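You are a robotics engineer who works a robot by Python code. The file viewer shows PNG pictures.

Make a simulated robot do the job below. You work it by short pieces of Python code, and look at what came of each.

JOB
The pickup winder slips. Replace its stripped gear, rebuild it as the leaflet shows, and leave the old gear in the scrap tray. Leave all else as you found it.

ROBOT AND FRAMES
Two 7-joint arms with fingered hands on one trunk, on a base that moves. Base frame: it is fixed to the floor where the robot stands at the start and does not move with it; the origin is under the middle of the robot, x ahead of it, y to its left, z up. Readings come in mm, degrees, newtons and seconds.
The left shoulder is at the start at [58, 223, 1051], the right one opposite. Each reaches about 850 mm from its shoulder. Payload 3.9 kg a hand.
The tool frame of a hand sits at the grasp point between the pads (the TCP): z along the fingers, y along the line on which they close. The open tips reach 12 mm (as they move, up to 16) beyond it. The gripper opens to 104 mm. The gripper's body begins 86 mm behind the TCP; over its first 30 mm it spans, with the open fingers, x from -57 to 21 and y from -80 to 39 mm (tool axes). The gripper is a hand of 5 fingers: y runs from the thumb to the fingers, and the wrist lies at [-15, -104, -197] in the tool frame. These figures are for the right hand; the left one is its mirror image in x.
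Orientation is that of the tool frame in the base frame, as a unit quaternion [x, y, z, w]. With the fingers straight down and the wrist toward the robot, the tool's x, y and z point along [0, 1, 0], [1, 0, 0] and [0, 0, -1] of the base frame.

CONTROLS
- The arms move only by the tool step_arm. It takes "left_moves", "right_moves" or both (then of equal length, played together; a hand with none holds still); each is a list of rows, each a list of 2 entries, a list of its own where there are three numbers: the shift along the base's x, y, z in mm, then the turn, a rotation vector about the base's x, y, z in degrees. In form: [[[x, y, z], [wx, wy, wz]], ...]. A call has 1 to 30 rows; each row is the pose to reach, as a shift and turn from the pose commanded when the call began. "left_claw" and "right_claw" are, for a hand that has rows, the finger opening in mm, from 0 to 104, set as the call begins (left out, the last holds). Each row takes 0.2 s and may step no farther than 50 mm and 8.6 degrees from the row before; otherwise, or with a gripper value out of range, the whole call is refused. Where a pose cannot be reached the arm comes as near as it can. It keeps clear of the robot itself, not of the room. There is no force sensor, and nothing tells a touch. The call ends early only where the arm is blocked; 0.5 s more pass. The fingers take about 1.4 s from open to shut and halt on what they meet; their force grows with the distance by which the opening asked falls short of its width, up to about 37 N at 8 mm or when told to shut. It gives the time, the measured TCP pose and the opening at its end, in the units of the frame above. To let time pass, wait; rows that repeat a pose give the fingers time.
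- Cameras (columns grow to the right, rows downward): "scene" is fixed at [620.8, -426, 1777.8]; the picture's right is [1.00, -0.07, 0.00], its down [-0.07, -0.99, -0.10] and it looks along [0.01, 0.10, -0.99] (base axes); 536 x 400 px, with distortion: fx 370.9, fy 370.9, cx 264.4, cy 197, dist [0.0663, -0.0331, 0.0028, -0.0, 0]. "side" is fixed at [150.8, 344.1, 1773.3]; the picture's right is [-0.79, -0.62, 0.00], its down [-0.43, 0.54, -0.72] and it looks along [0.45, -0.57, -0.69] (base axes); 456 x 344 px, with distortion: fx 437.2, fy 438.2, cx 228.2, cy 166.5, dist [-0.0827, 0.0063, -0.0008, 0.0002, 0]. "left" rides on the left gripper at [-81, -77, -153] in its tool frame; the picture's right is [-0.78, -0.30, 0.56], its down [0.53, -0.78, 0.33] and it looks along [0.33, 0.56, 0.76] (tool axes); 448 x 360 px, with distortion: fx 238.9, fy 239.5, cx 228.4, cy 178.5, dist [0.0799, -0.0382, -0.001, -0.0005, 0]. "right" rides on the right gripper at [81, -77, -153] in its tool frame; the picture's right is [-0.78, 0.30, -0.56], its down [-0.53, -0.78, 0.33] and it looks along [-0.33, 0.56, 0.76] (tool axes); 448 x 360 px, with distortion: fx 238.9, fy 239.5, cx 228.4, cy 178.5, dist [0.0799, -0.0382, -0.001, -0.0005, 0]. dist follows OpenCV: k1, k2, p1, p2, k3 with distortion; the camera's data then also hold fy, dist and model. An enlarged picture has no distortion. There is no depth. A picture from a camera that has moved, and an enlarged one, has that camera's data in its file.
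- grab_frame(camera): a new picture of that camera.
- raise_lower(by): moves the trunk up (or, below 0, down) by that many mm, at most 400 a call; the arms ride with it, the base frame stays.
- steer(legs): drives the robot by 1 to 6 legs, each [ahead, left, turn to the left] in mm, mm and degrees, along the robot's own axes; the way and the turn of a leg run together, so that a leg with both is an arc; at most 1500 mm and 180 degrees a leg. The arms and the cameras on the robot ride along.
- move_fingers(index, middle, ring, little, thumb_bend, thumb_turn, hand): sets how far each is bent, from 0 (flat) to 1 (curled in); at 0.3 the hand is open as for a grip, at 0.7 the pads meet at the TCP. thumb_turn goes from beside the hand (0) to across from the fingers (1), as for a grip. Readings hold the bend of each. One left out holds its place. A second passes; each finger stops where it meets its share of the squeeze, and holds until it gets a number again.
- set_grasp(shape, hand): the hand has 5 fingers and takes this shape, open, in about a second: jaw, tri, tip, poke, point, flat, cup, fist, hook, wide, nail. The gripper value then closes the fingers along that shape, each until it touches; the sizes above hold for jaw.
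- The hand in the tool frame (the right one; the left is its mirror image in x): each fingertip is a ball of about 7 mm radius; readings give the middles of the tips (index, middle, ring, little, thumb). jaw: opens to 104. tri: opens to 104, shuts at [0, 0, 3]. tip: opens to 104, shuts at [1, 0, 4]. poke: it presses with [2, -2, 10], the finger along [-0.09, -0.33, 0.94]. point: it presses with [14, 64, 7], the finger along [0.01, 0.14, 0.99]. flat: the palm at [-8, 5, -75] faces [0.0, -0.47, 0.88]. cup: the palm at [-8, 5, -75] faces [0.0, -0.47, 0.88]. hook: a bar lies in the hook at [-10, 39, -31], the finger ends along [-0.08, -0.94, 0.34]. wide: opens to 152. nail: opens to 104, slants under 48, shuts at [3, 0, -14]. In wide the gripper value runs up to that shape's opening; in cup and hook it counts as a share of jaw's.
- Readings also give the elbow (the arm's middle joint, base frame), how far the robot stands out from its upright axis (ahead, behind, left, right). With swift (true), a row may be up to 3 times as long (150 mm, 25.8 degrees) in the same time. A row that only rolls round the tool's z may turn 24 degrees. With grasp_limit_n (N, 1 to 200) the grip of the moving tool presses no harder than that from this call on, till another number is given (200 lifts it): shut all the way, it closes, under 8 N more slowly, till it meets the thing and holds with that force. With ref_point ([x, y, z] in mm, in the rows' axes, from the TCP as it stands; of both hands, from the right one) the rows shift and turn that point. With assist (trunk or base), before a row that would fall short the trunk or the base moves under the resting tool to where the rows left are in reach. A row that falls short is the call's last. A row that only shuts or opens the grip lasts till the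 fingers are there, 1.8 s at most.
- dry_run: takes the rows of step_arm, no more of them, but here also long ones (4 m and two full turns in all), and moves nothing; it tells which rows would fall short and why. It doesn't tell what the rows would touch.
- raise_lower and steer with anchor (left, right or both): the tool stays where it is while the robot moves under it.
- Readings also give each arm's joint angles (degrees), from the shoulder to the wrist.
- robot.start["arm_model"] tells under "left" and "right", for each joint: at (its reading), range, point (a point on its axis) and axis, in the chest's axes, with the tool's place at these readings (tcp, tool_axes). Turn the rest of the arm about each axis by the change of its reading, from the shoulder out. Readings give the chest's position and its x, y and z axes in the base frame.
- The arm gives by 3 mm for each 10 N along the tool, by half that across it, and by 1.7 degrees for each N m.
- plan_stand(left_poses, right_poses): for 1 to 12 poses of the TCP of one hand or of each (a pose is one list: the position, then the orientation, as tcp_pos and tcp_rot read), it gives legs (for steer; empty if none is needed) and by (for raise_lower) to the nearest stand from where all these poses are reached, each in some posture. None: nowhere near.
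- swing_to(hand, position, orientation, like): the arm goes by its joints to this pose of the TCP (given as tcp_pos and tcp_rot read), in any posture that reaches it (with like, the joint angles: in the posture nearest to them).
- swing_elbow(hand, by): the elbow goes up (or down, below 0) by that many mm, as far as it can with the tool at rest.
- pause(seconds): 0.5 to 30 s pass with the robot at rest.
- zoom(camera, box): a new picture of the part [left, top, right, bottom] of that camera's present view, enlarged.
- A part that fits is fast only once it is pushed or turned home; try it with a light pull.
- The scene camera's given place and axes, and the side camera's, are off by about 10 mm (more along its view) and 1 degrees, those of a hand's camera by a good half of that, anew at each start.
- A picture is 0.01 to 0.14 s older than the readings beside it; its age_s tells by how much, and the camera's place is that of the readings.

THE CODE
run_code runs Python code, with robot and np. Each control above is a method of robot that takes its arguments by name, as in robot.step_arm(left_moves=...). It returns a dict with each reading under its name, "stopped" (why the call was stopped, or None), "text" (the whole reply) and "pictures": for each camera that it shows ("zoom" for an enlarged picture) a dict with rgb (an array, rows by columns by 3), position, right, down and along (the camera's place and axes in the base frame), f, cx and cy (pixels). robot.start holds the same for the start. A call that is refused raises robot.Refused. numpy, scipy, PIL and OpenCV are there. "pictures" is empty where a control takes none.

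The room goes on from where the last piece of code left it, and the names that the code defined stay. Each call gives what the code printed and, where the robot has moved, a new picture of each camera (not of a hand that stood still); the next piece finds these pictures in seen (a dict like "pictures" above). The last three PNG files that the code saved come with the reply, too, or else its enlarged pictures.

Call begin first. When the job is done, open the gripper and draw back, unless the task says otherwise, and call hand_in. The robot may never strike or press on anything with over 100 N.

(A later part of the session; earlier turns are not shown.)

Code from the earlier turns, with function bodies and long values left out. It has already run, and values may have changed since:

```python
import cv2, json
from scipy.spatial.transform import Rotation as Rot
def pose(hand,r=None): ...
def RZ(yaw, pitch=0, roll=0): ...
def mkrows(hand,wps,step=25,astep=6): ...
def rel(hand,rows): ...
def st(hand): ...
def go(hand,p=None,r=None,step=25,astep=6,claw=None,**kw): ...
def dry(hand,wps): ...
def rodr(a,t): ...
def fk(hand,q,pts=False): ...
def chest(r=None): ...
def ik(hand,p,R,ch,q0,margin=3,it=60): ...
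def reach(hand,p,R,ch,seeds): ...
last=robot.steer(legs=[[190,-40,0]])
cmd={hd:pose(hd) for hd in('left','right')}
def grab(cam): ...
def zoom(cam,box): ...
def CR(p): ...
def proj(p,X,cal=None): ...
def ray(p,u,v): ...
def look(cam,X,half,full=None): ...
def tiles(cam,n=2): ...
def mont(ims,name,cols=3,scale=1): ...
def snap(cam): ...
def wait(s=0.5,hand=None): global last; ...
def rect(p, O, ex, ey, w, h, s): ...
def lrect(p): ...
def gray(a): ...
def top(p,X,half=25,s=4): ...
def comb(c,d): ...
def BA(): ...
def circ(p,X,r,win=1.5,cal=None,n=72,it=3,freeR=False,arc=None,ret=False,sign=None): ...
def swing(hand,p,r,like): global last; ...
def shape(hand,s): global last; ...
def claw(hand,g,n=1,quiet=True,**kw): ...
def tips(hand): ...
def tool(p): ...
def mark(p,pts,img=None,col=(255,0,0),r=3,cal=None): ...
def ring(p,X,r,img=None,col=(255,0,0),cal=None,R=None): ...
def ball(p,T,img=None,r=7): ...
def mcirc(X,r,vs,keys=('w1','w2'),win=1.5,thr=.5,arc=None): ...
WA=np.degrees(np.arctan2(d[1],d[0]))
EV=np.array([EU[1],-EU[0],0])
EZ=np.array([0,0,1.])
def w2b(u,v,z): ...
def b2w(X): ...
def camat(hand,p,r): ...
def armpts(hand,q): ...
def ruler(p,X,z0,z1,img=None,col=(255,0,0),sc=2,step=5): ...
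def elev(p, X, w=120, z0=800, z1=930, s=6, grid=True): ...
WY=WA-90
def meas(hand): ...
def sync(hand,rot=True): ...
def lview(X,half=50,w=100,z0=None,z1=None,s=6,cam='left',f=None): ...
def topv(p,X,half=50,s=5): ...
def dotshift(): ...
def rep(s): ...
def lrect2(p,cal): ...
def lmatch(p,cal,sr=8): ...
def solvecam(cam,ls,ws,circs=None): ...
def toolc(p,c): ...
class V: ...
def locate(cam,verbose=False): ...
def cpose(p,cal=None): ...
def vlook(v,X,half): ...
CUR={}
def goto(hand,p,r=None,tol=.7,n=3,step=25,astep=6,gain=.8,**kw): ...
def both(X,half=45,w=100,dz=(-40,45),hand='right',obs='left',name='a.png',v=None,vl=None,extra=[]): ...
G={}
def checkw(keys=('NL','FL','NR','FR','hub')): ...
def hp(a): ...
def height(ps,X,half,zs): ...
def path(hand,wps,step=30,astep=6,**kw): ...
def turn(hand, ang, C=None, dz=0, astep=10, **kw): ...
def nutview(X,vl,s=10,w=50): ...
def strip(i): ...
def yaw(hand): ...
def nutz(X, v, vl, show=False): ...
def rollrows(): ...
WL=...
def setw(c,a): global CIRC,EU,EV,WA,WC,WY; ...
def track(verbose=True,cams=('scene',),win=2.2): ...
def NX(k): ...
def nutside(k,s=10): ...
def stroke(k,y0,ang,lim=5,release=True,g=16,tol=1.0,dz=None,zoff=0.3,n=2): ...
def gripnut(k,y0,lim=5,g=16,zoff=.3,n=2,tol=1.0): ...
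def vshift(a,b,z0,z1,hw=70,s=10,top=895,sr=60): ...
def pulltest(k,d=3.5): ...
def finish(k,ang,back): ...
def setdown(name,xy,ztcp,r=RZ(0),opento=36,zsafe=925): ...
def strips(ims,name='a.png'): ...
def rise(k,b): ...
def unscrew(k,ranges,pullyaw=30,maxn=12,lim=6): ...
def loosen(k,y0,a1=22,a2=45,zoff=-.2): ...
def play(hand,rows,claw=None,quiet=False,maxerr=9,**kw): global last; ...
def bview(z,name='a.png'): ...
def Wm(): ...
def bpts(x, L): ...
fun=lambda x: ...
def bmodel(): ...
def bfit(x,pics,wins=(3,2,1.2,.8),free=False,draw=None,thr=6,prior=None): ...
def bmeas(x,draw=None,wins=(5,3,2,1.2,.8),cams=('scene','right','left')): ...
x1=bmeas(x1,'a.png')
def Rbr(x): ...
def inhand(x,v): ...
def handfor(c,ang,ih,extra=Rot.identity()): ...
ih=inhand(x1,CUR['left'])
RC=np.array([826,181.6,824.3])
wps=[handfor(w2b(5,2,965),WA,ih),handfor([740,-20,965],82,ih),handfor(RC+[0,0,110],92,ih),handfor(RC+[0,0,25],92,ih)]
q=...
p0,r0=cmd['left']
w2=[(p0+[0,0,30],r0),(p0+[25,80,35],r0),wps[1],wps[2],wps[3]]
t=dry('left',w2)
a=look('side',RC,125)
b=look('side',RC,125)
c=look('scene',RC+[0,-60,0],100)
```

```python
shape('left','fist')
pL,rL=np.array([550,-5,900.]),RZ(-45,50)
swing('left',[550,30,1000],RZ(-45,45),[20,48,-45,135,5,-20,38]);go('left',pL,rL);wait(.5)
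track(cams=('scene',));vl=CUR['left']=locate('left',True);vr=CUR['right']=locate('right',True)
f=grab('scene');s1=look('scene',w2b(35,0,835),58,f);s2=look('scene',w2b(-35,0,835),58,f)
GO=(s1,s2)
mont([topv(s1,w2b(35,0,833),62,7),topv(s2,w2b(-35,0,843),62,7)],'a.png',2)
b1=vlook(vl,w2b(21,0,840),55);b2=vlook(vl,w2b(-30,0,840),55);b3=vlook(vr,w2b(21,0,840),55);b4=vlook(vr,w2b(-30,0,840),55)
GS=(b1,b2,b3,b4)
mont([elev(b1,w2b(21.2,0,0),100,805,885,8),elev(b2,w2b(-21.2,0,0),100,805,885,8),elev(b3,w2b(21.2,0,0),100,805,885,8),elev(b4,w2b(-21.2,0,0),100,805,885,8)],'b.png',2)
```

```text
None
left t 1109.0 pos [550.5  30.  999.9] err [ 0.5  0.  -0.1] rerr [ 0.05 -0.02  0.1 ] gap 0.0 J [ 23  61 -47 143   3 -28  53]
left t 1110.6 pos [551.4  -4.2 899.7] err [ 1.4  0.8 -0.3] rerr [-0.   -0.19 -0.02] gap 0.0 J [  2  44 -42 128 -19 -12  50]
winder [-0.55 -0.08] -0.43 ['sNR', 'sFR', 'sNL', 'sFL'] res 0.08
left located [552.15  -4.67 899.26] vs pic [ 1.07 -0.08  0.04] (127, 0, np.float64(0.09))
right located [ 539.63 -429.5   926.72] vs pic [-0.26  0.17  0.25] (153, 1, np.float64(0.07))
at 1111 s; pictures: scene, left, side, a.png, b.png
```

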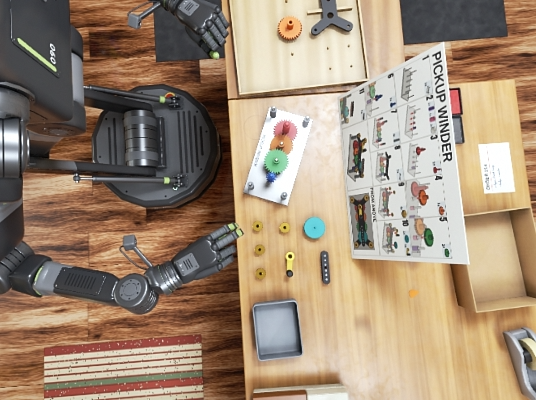

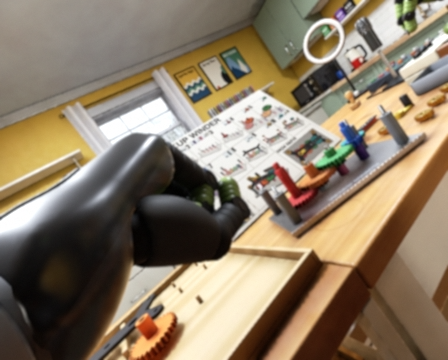

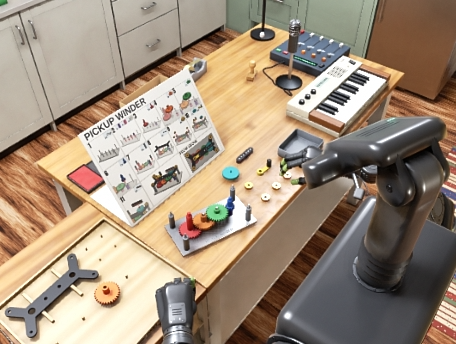

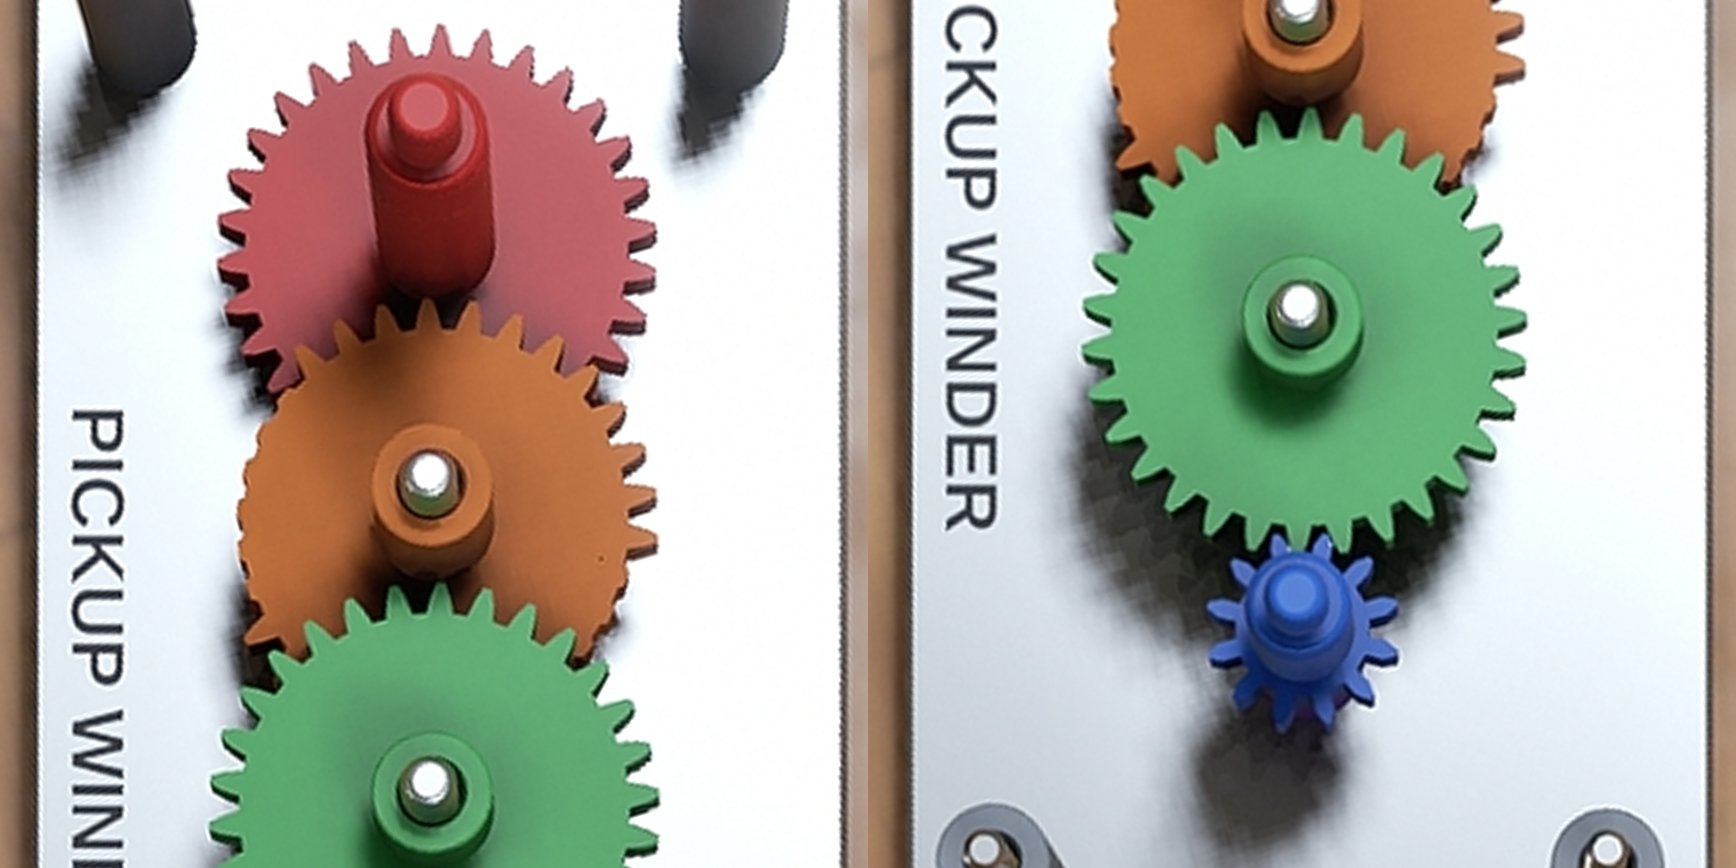

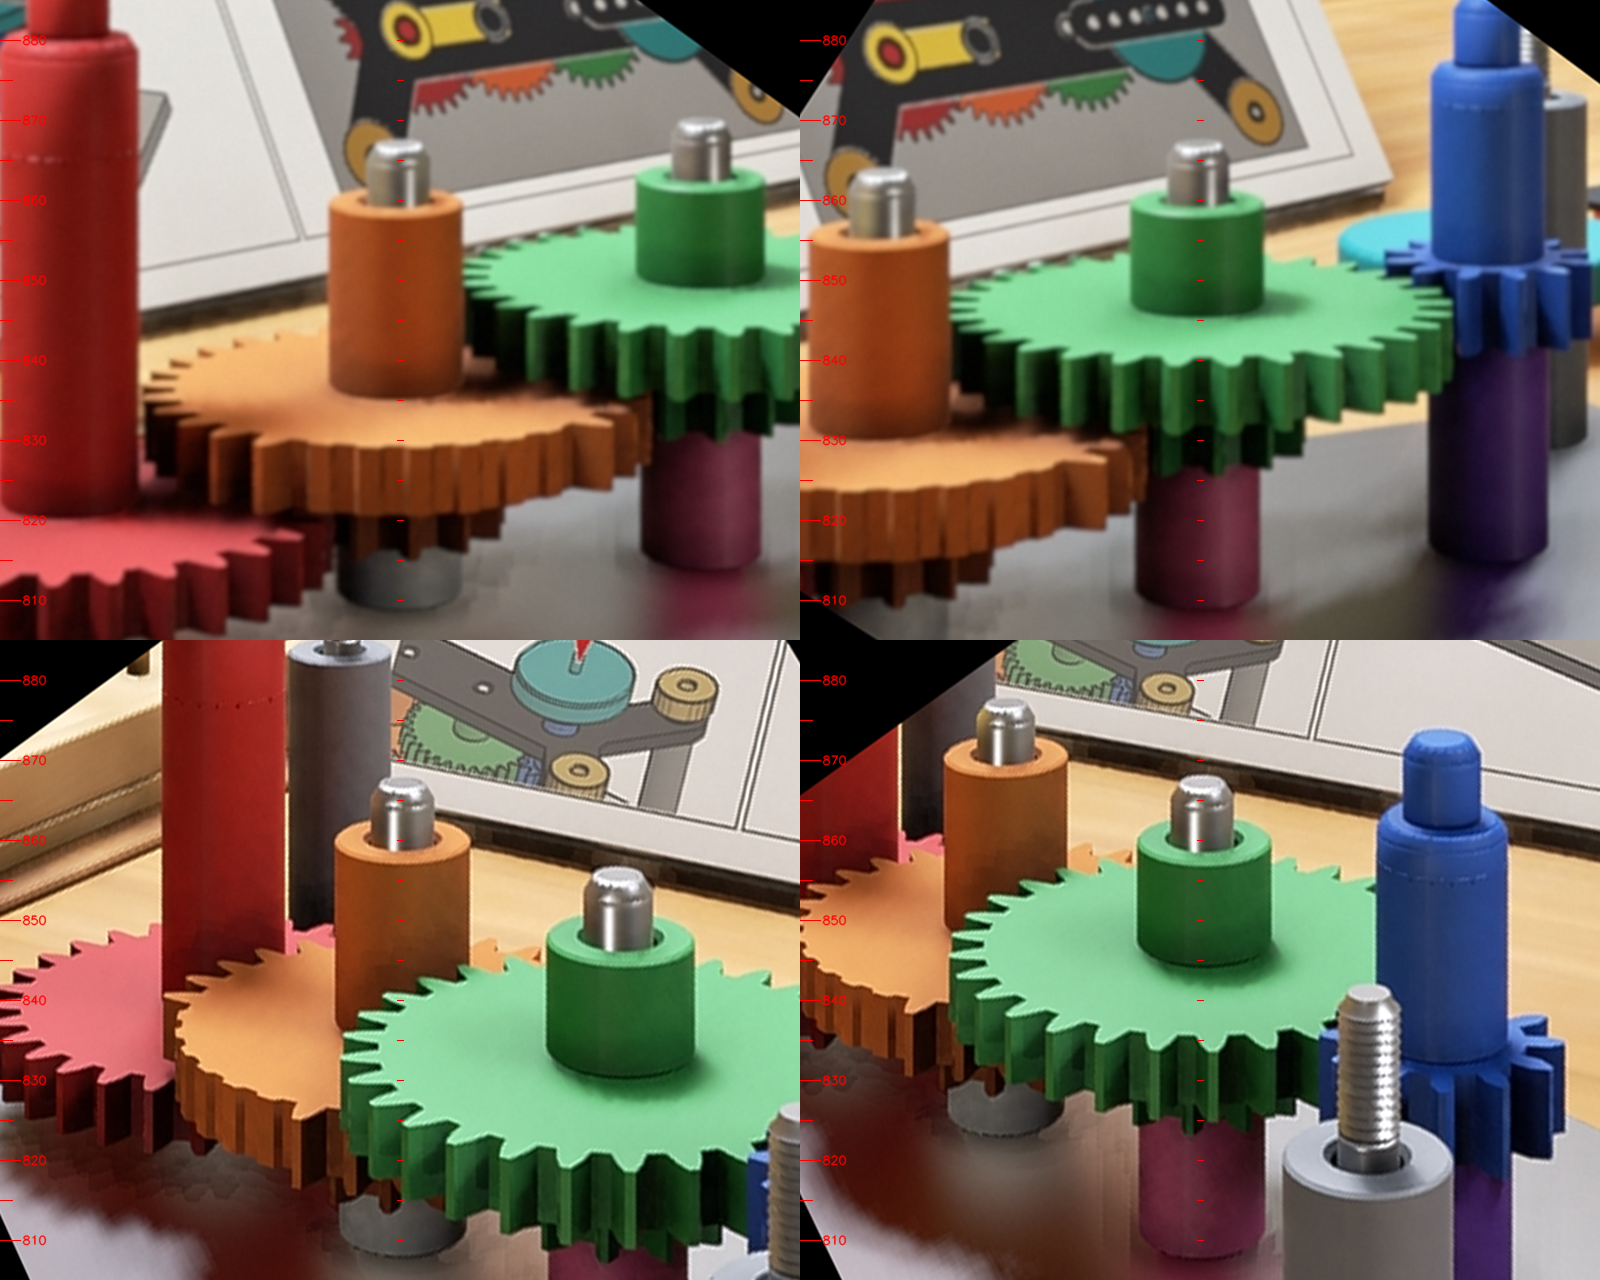

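```python
WL['pO'][2]=867.0;WL['pG'][2]=867.0
go('right',[540,-450,1030]);swing('right',[630,-330,1000],RZ(WY),[45,55,-38,122,40,-98,62])
claw('right',76)
GG=w2b(-21.2,0,847.3)
go('right',[GG[0],GG[1],930],RZ(WY));v=goto('right',[GG[0],GG[1],885],RZ(WY),n=1,tol=1,step=8)
vl=CUR['left']=locate('left');b=vlook(vl,GG+[0,0,45],85);s_=look('side',GG+[0,0,45],70)
print(tips('right'))
mont([elev(b,GG,170,830,970,6),cv2.resize(s_['rgb'],None,fx=1.8,fy=1.8)],'a.png',2)
```

```text
right t 1112.5 pos [ 539.4 -451.  1031.5] err [-0.6 -1.   1.5] rerr [0.29 0.07 0.32] gap 32.2 J [-38  44  53 122 114 -42 -49]
None
right t 1116.0 pos [ 629.  -329.1  999.4] err [-1.   0.9 -0.6] rerr [ 0.25  0.04 -0.12] gap 32.2 J [  49   54  -34  125   42 -106   64]
right t 1119.2 pos [ 656.6 -259.4  931.7] err [-1.51 -1.18  1.7 ] rerr [0.19 0.13 0.04] gap 76.8 J [  47   41  -45  119   28 -104   68]
right at [ 659.18 -258.49  885.16] e [ 1.07 -0.27  0.16] er [0.16 0.11 0.02] it 1 (76, 6, np.float64(0.09)) J [ 43  42 -49 116  23 -97  70]
[[  9.4  45.4   4.4]
 [ -8.9  45.    3.7]
 [-25.4  -7.  -54.9]
 [-36.9  -7.7 -61.4]
 [ -0.2 -45.8   3.1]]
at 1122 s; pictures: scene, right, side
```

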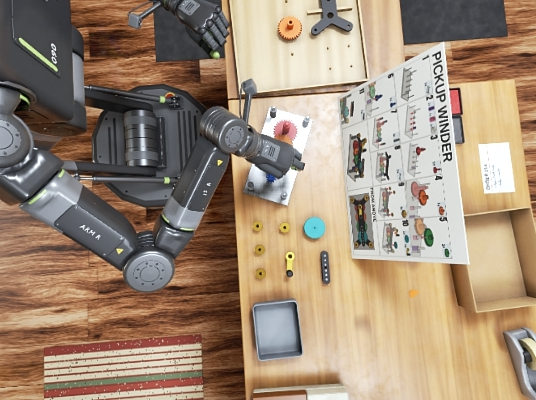

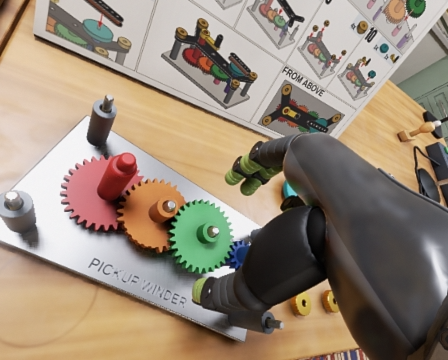

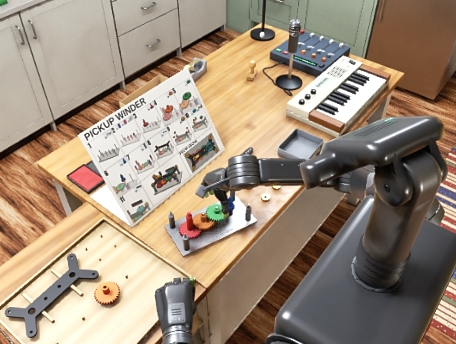

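View /workdir/runs/start0/a.png

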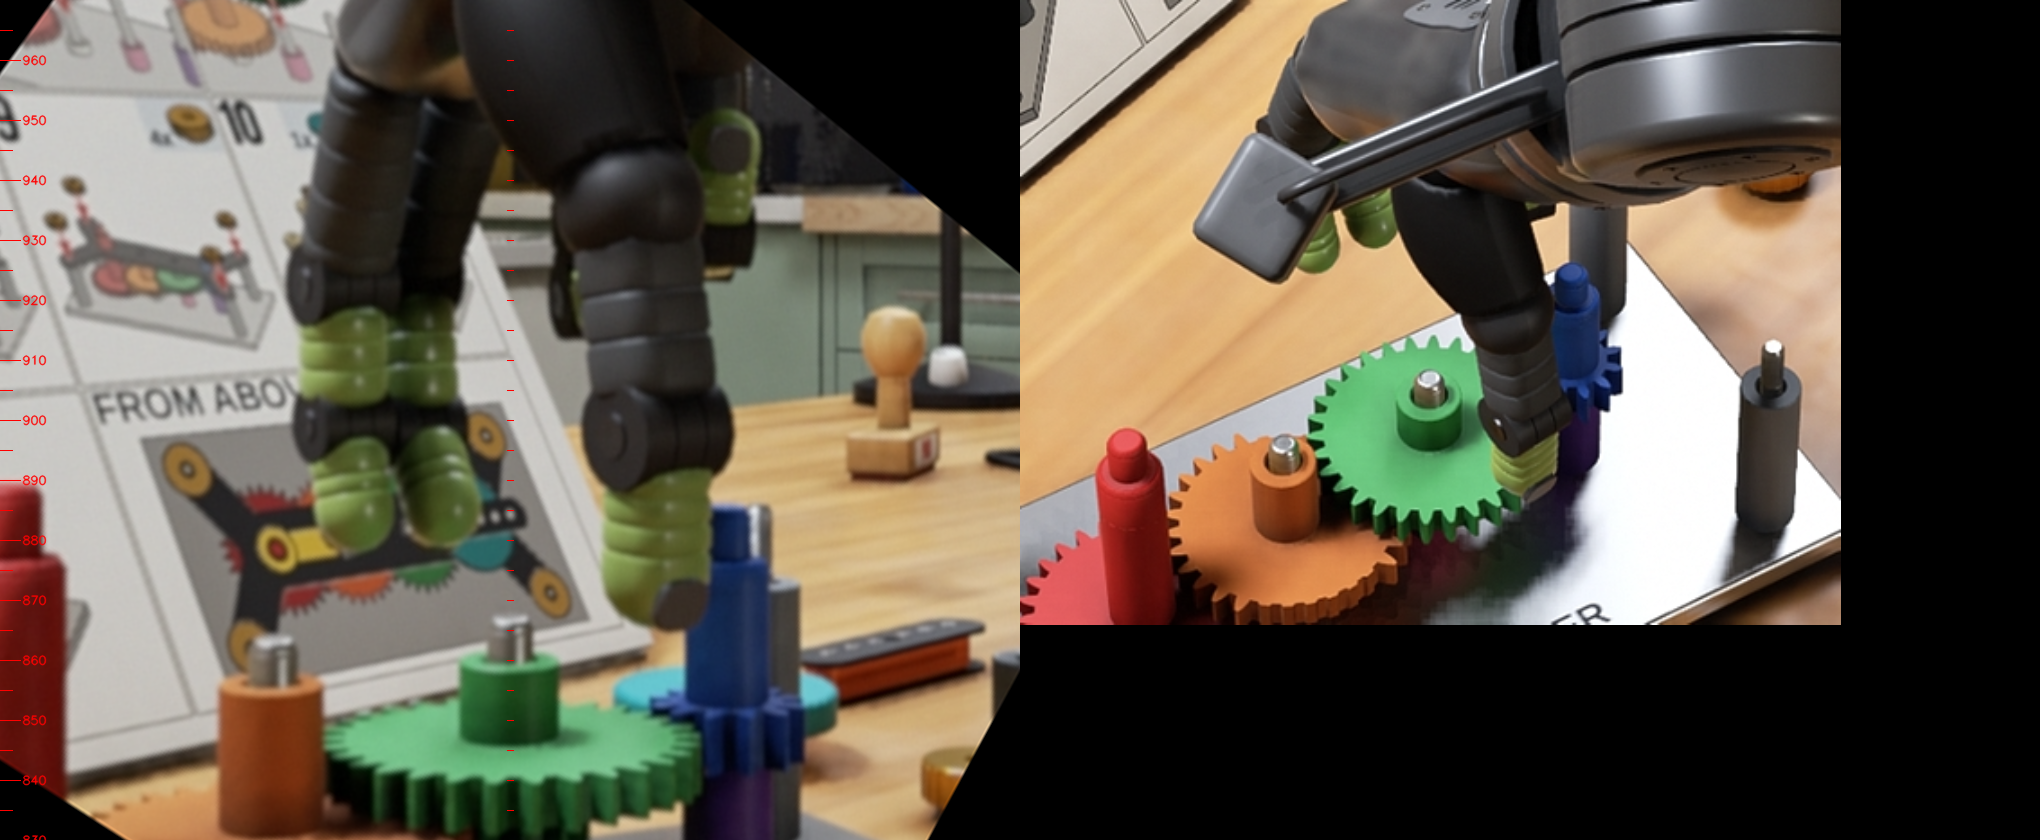

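```python
v=goto('right',[GG[0],GG[1],860],RZ(WY),n=1,tol=1,step=5)
v=goto('right',[GG[0],GG[1],849],RZ(WY),n=2,tol=.7,step=3)
claw('right',66,2,grasp_limit_n=6);print(tips('right')[[0,1,4]].tolist());claw('right',50,4);print(last['right_finger_gap'],tips('right')[[0,1,4]].tolist())
def gview(X,name='a.png',half=55,z0=810,z1=900,w=120,loc=True):
    v=locate('right') if loc else CUR['right'];vl=locate('left');CUR['right']=v;CUR['left']=vl
    a=vlook(v,X,half);b=vlook(vl,[X[0],X[1],(z0+z1)/2],65)
    mont([cv2.resize(a['rgb'],None,fx=1.7,fy=1.7,interpolation=cv2.INTER_CUBIC),elev(b,X,w,z0,z1,7)],name,2);print('TCP',b2w(v.p),v.n);return a,b
a,b=gview(GG);G['green']=(CUR['right'].p.copy(),CUR['right'].r)
```

```text
right at [ 658.68 -258.35  860.01] e [ 0.57 -0.14  0.01] er [0.17 0.14 0.01] it 1 (63, 4, np.float64(0.09)) J [ 40  41 -50 115  21 -94  71]
right at [ 658.11 -258.21  848.96] e [-0.    0.   -0.04] er [0.17 0.17 0.04] it 1 (56, 2, np.float64(0.07)) J [ 39  41 -50 114  20 -92  71]
[[8.6, 40.2, 4.2], [-8.4, 39.9, 3.7], [-0.6, -40.6, 3.1]]
57.6 [[8.5, 35.7, 3.6], [-8.0, 35.7, 3.4], [-0.1, -36.6, 3.6]]
TCP [-21.06   0.24 848.81] (56, 1, np.float64(0.07))
at 1131 s; pictures: scene, right, side, a.png
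```

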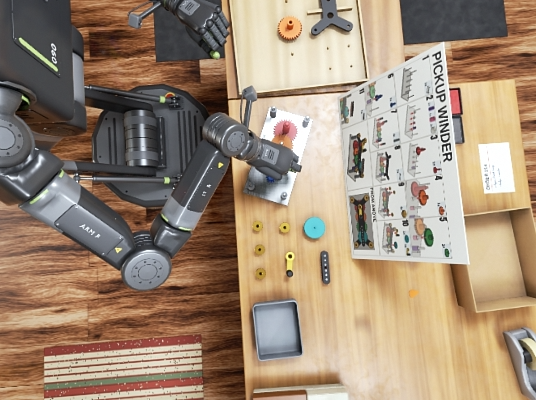

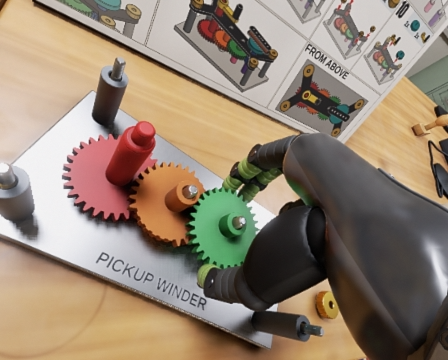

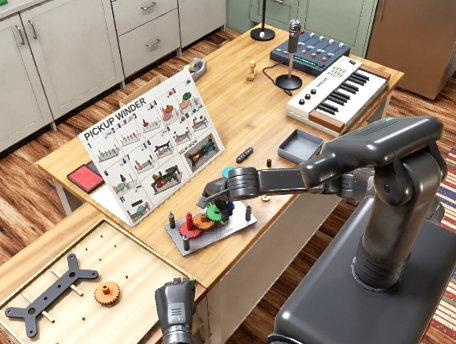

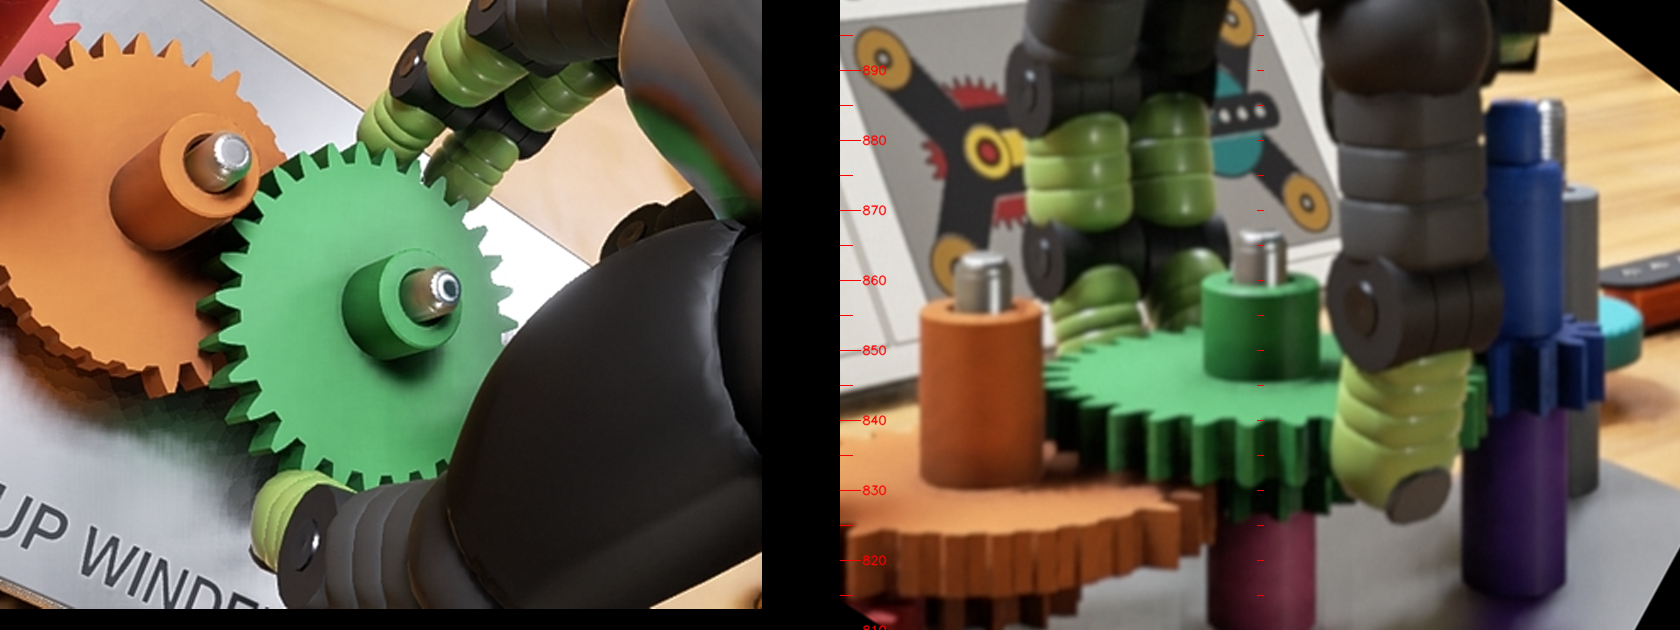

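```python
def servo(hand,p,r,step=2,gain=.8):
    # one corrected step: from the last located pose toward p
    v=CUR[hand];p=np.array(p,float);d=p-v.p;d[:2]*=gain
    er=(r*v.r.inv()).as_rotvec();rr=Rot.from_rotvec(er*gain)*cmd[hand][1] if np.degrees(np.linalg.norm(er))>.35 else cmd[hand][1]
    go(hand,cmd[hand][0]+d,rr,step=step,quiet=True);wait(.5);v=CUR[hand]=locate(hand)
    print('  ',hand,'e',v.p-p,'z',round(v.p[2],1),'er',np.degrees((v.r*r.inv()).as_rotvec()),v.n);return v
def lside(X,z0=810,z1=920,w=110,s=4):
    b=vlook(CUR['left'],[X[0],X[1],(z0+z1)/2],70);return elev(b,X,w,z0,z1,s)
p0,r0=G['green'];ims=[]
for dz in(7,15,24,34,46):
    servo('right',p0+[0,0,dz],r0);ims.append(lside(GG))
mont(ims,'a.png',3);print(tips('right')[[0,1,4]].tolist())
```

```text
right e [ 0.07  0.06 -0.97] z 854.8 er [-0.01 -0.07 -0.03] (61, 3, np.float64(0.08))
   right e [-0.16 -0.13  0.58] z 864.4 er [ 0.01 -0.09  0.01] (66, 5, np.float64(0.1))
   right e [ 0.1  -0.15  0.9 ] z 873.7 er [ 0.01 -0.06 -0.  ] (73, 4, np.float64(0.09))
   right e [ 0.11 -0.26 -1.62] z 881.2 er [ 0.01 -0.07  0.  ] (76, 5, np.float64(0.09))
   right e [-0.08 -1.11  1.16] z 896.0 er [ 0.01 -0.06 -0.01] (81, 4, np.float64(0.09))
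[[8.5, 35.7, 3.6], [-9.4, 36.4, 4.8], [-0.3, -37.5, 3.3]]
at 1140 s; pictures: scene, right, side, a.png
```

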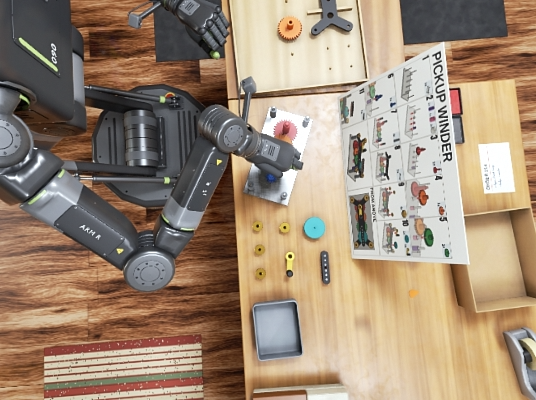

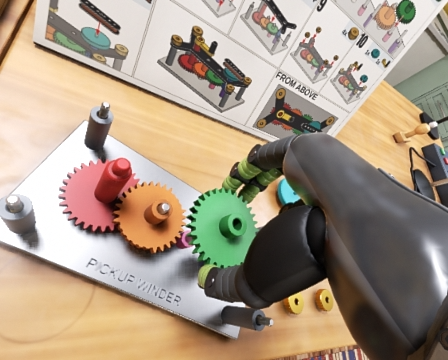

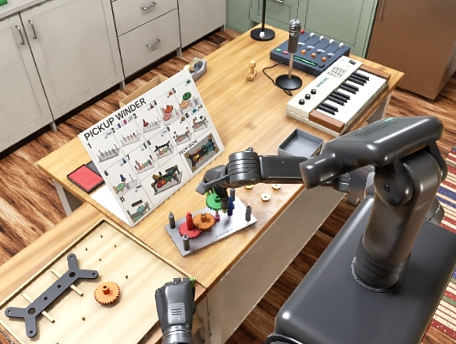

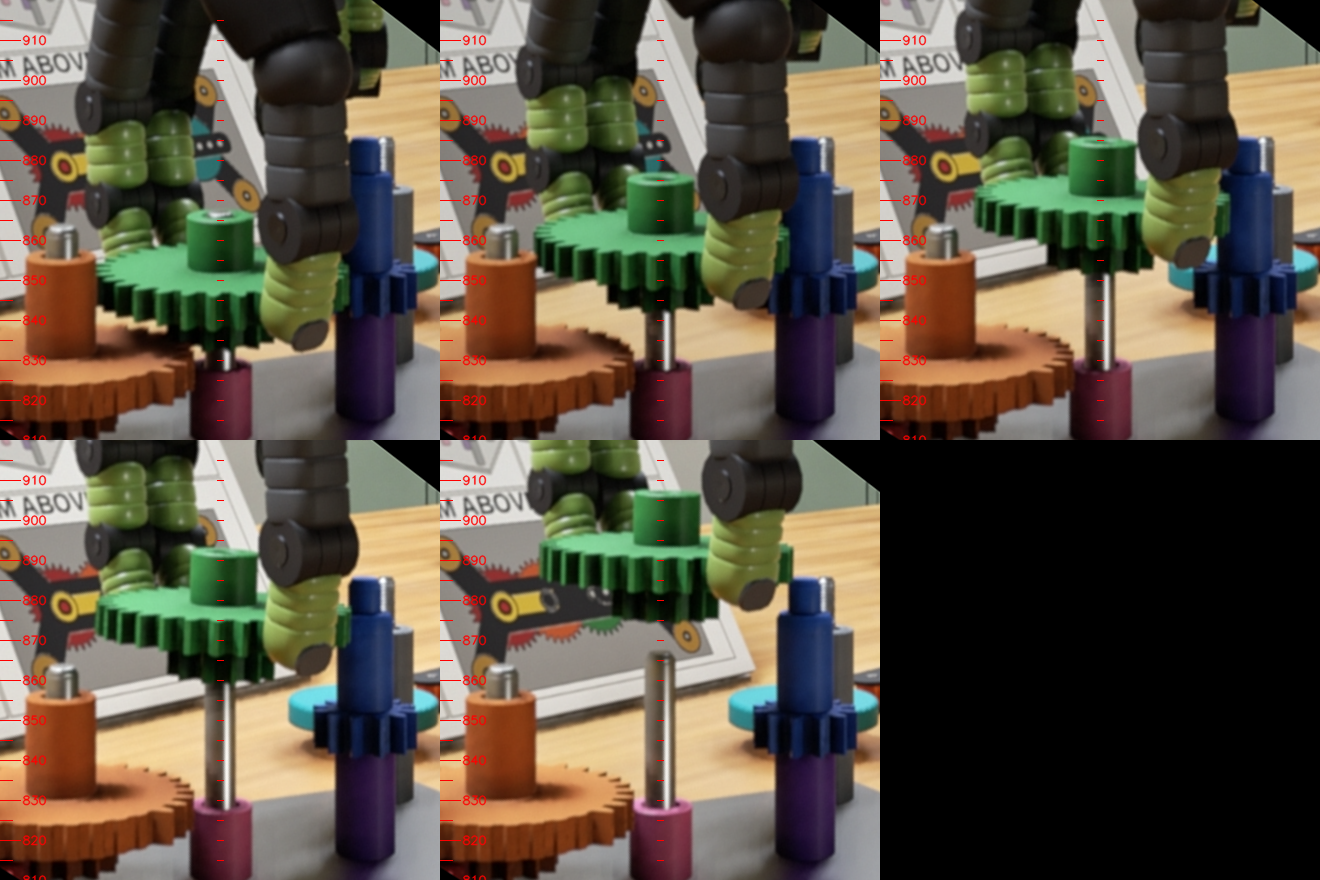

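```python
ims=setdown('green',[765,-325],824.6,r=RZ(WY),opento=74,zsafe=935);mont(ims,'b.png',2)
OG=w2b(21.2,0,836.3)
claw('right',76)
go('right',[OG[0],OG[1],935],RZ(WY));v=goto('right',[OG[0],OG[1],870],RZ(WY),n=1,tol=1,step=8)
a,b=gview(OG+[0,0,15],z1=930)
```

```text
right at [ 766.32 -325.63  831.33] e [ 1.32 -0.63 -1.27] er [ 0.16  0.3  -0.03] it 0 (51, 0, np.float64(0.11)) J [ 46  38 -47  87  24 -75  56]
right located [ 765.09 -325.97  825.67] vs pic [-0.39 -0.31  0.69] (45, 0, np.float64(0.11))
right t 1151.9 pos [ 673.3 -215.8  932.6] err [-0.05  2.85 -2.4 ] rerr [-0.03 -0.16  0.04] gap 78.8 J [  51   34  -49  114   25 -106   70]
right at [ 673.11 -218.85  869.58] e [-0.24 -0.2  -0.42] er [ 0.1   0.05 -0.04] it 1 (88, 1, np.float64(0.06)) J [ 44  34 -52 111  19 -98  71]
TCP [ 20.93  -0.16 869.58] (88, 1, np.float64(0.06))
at 1155 s; pictures: scene, right, side, b.png, a.png
```

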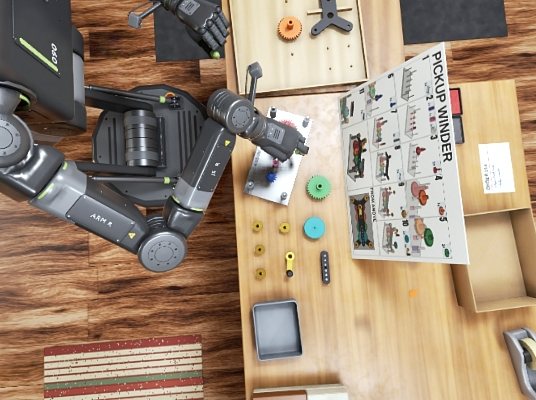

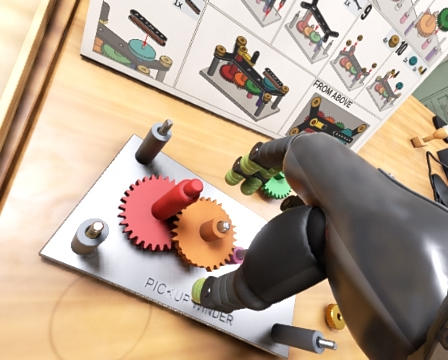

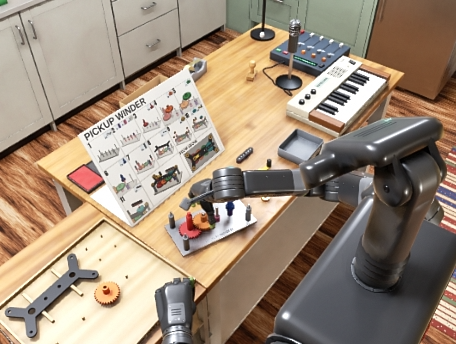

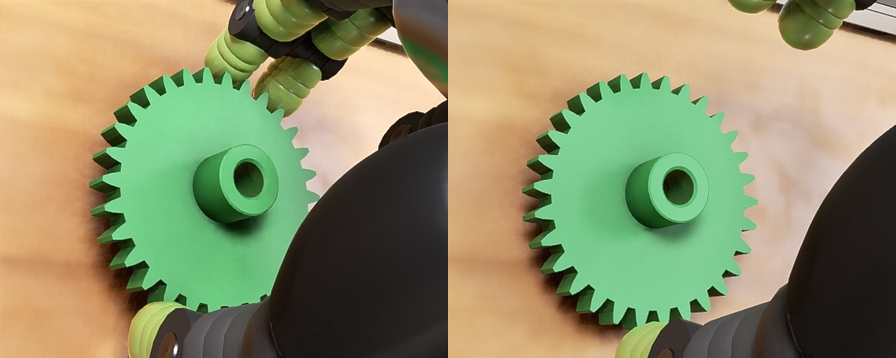

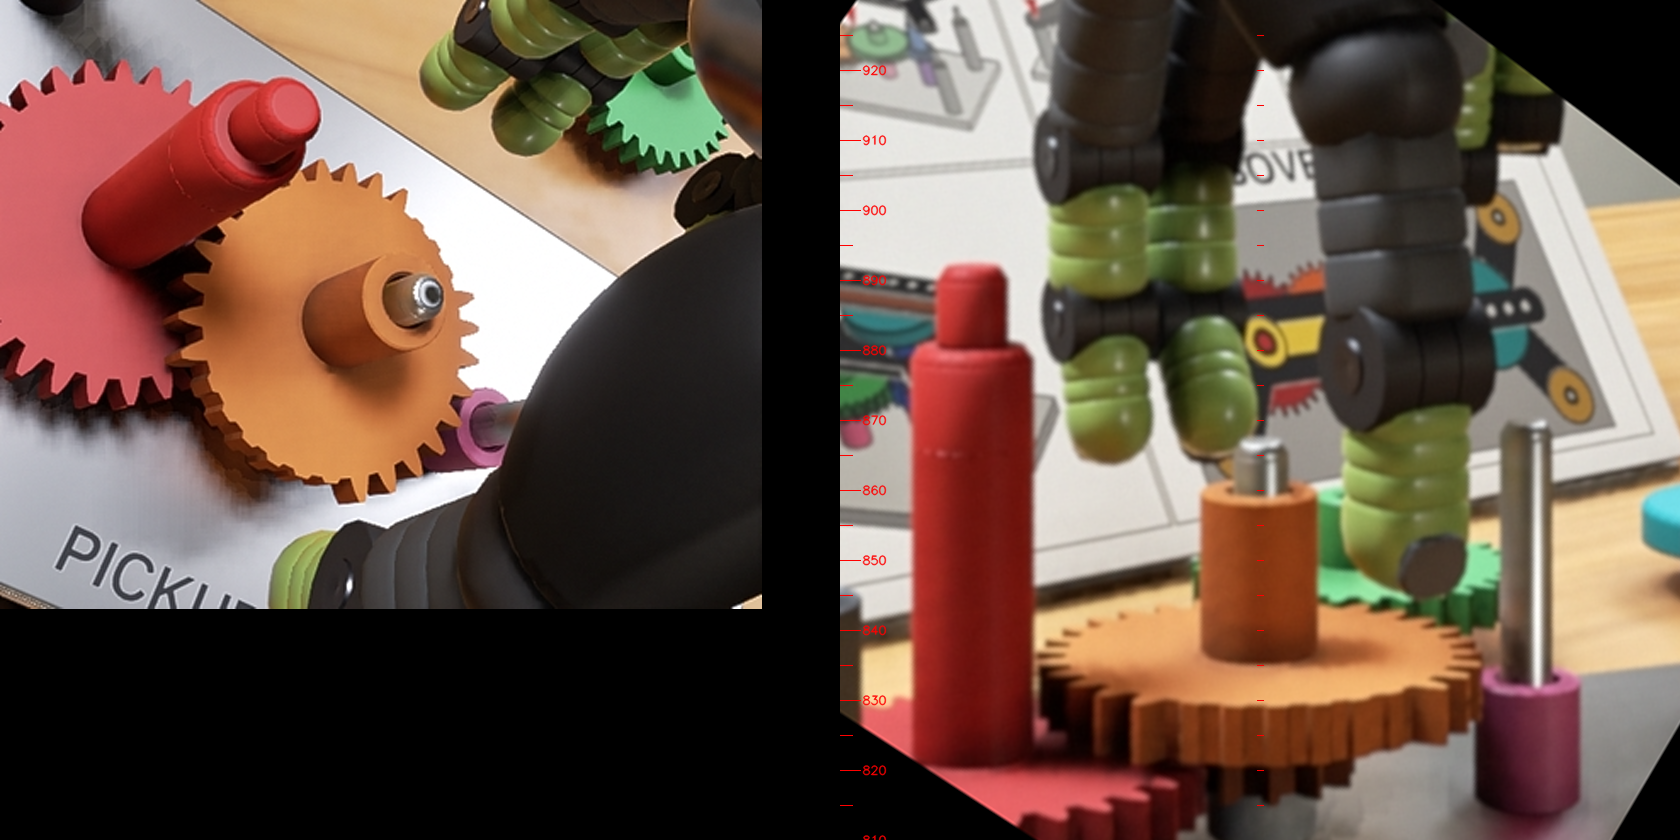

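```python
Xo=OG+0.8*EV
v=goto('right',[Xo[0],Xo[1],848],RZ(WY),n=1,tol=1,step=5)
v=goto('right',[Xo[0],Xo[1],838],RZ(WY),n=2,tol=.7,step=3)
claw('right',66,2,grasp_limit_n=6);claw('right',48,4);print(last['right_finger_gap'],tips('right')[[0,1,4]].tolist())
a,b=gview(OG,'b.png');p0,r0=CUR['right'].p.copy(),CUR['right'].r;ims=[]
for dz in(7,15,25,35,45,58):
    servo('right',p0+[0,0,dz],r0);ims.append(lside(OG))
mont(ims,'a.png',3);print(tips('right')[[0,1,4]].tolist())
```

```text
right at [ 674.64 -218.98  848.8 ] e [ 0.54 -0.04  0.8 ] er [ 0.11  0.04 -0.03] it 1 (76, 1, np.float64(0.06)) J [ 43  34 -54 109  17 -94  72]
right at [ 674.35 -218.59  838.41] e [0.25 0.35 0.41] er [ 0.1   0.   -0.03] it 0 (72, 2, np.float64(0.06)) J [ 42  34 -54 108  16 -93  73]
53.0 [[9.1, 35.4, 3.7], [-8.9, 31.8, 4.0], [0.3, -34.5, 3.2]]
TCP [ 21.54   1.13 838.5 ] (72, 2, np.float64(0.06))
   right e [-0.8  -0.38 -1.01] z 844.5 er [-0.    0.02  0.01] (76, 2, np.float64(0.06))
   right e [-0.25 -0.17 -0.21] z 853.3 er [ 0.    0.05 -0.  ] (80, 1, np.float64(0.05))
   right e [ 0.6  -0.28 -0.73] z 862.8 er [ 0.01  0.02 -0.  ] (86, 2, np.float64(0.06))
   right e [-0.41  0.01  0.68] z 874.2 er [ 0.01 -0.01 -0.01] (88, 2, np.float64(0.06))
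   right e [ 0.3  -0.39  0.09] z 883.6 er [-0.01  0.03 -0.01] (93, 2, np.float64(0.07))
   right e [ 0.03  0.95 -0.86] z 895.6 er [-0.02 -0.05 -0.01] (92, 3, np.float64(0.08))
[[9.1, 35.4, 3.7], [-8.5, 32.3, 3.8], [0.6, -33.8, 3.4]]
at 1176 s; pictures: scene, right, side, b.png, a.png
```

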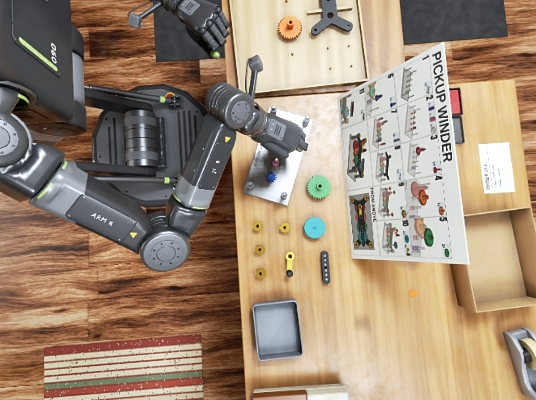

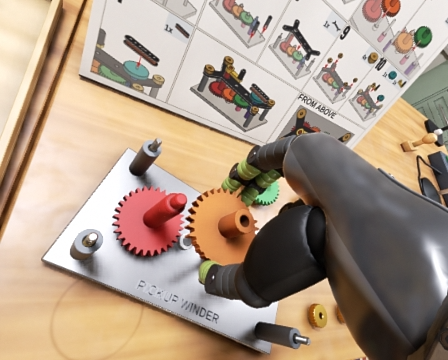

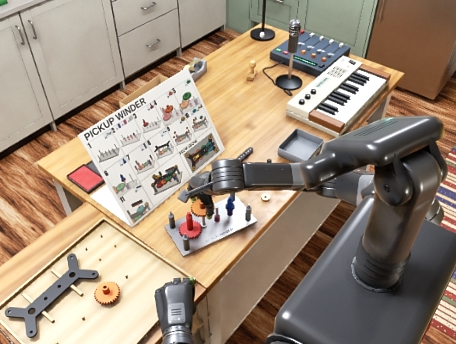

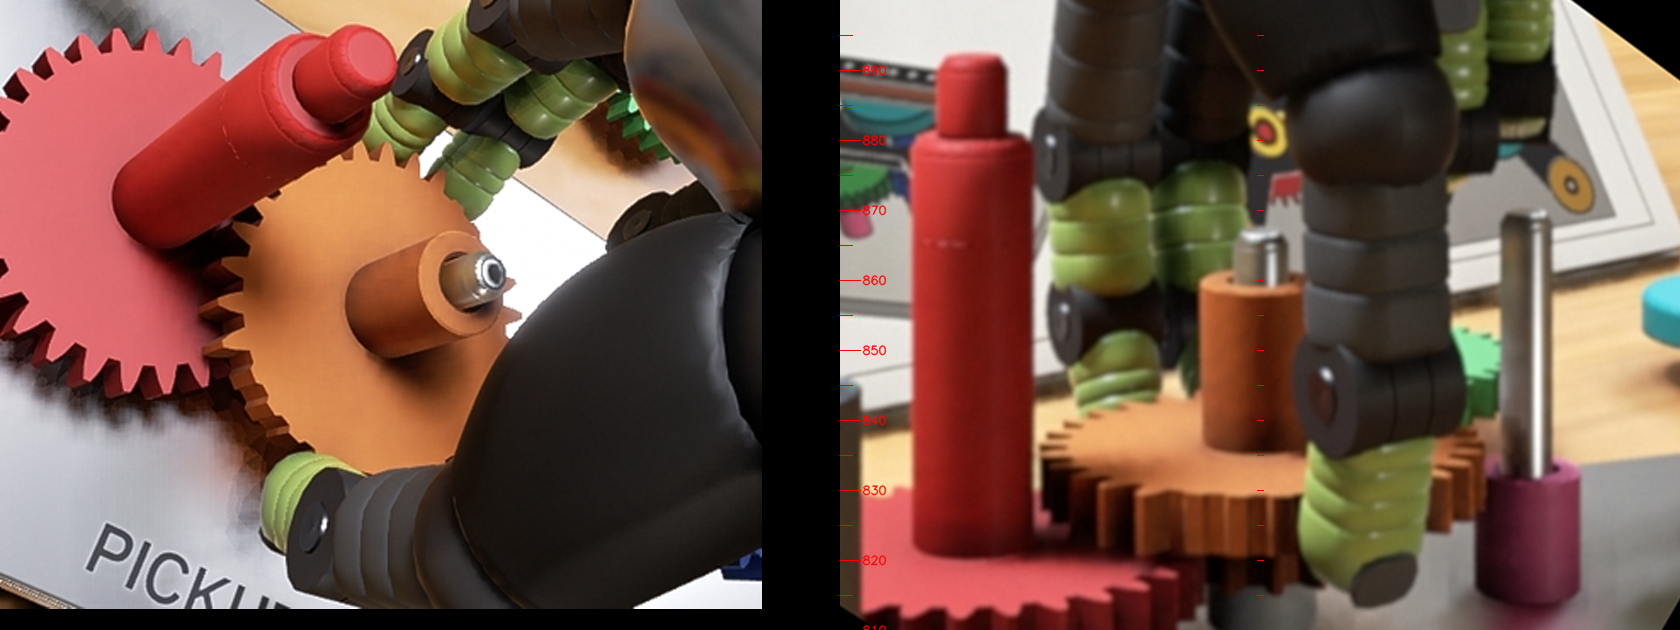

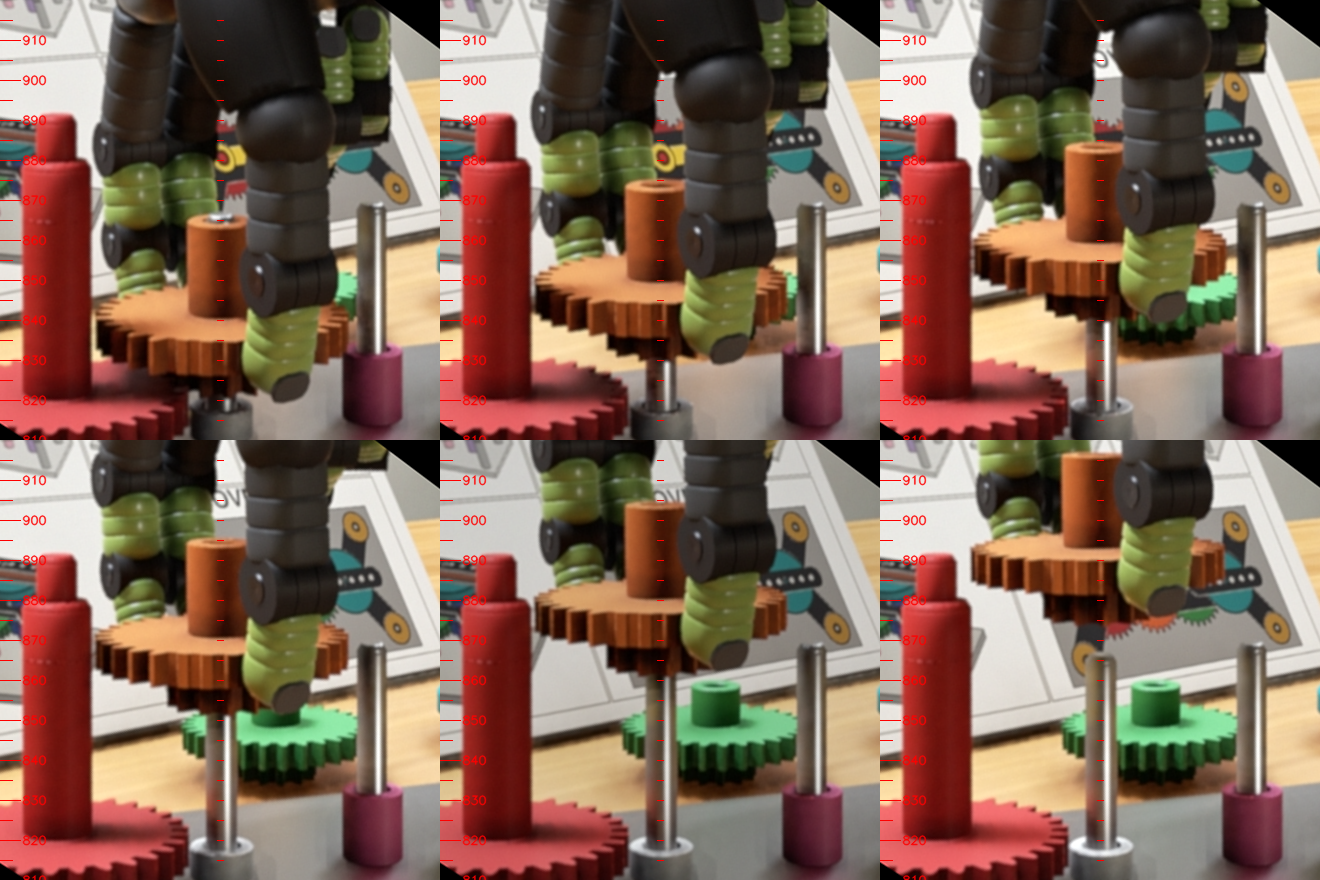

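```python
go('right',cmd['right'][0]+[0,0,50],step=8)
go('right',[600,-520,960],RZ(-30),step=20)
v=locate('right',True)
TC=np.array([631,-667,825.])
a=look('scene',TC,90);b=look('side',TC,90);c=look('left',TC,80)
mont([a,b,c],'a.png',3,1.4);SCR=(a,b,c)
```

```text
right t 1177.5 pos [ 673.2 -216.3  945. ] err [-1.35  1.67 -2.17] rerr [ 0.22 -0.12  0.04] gap 52.9 J [  52   34  -48  115   26 -108   69]
right t 1181.8 pos [ 600.6 -517.8  957.6] err [ 0.6  2.2 -2.4] rerr [0.   0.   0.16] gap 52.9 J [ 19  92 -24 116  55 -64  65]
right located [ 599.42 -518.55  959.99] vs pic [-0.31  0.16 -0.19] (12, 0, np.float64(0.08))
at 1182 s; pictures: scene, right, side
```

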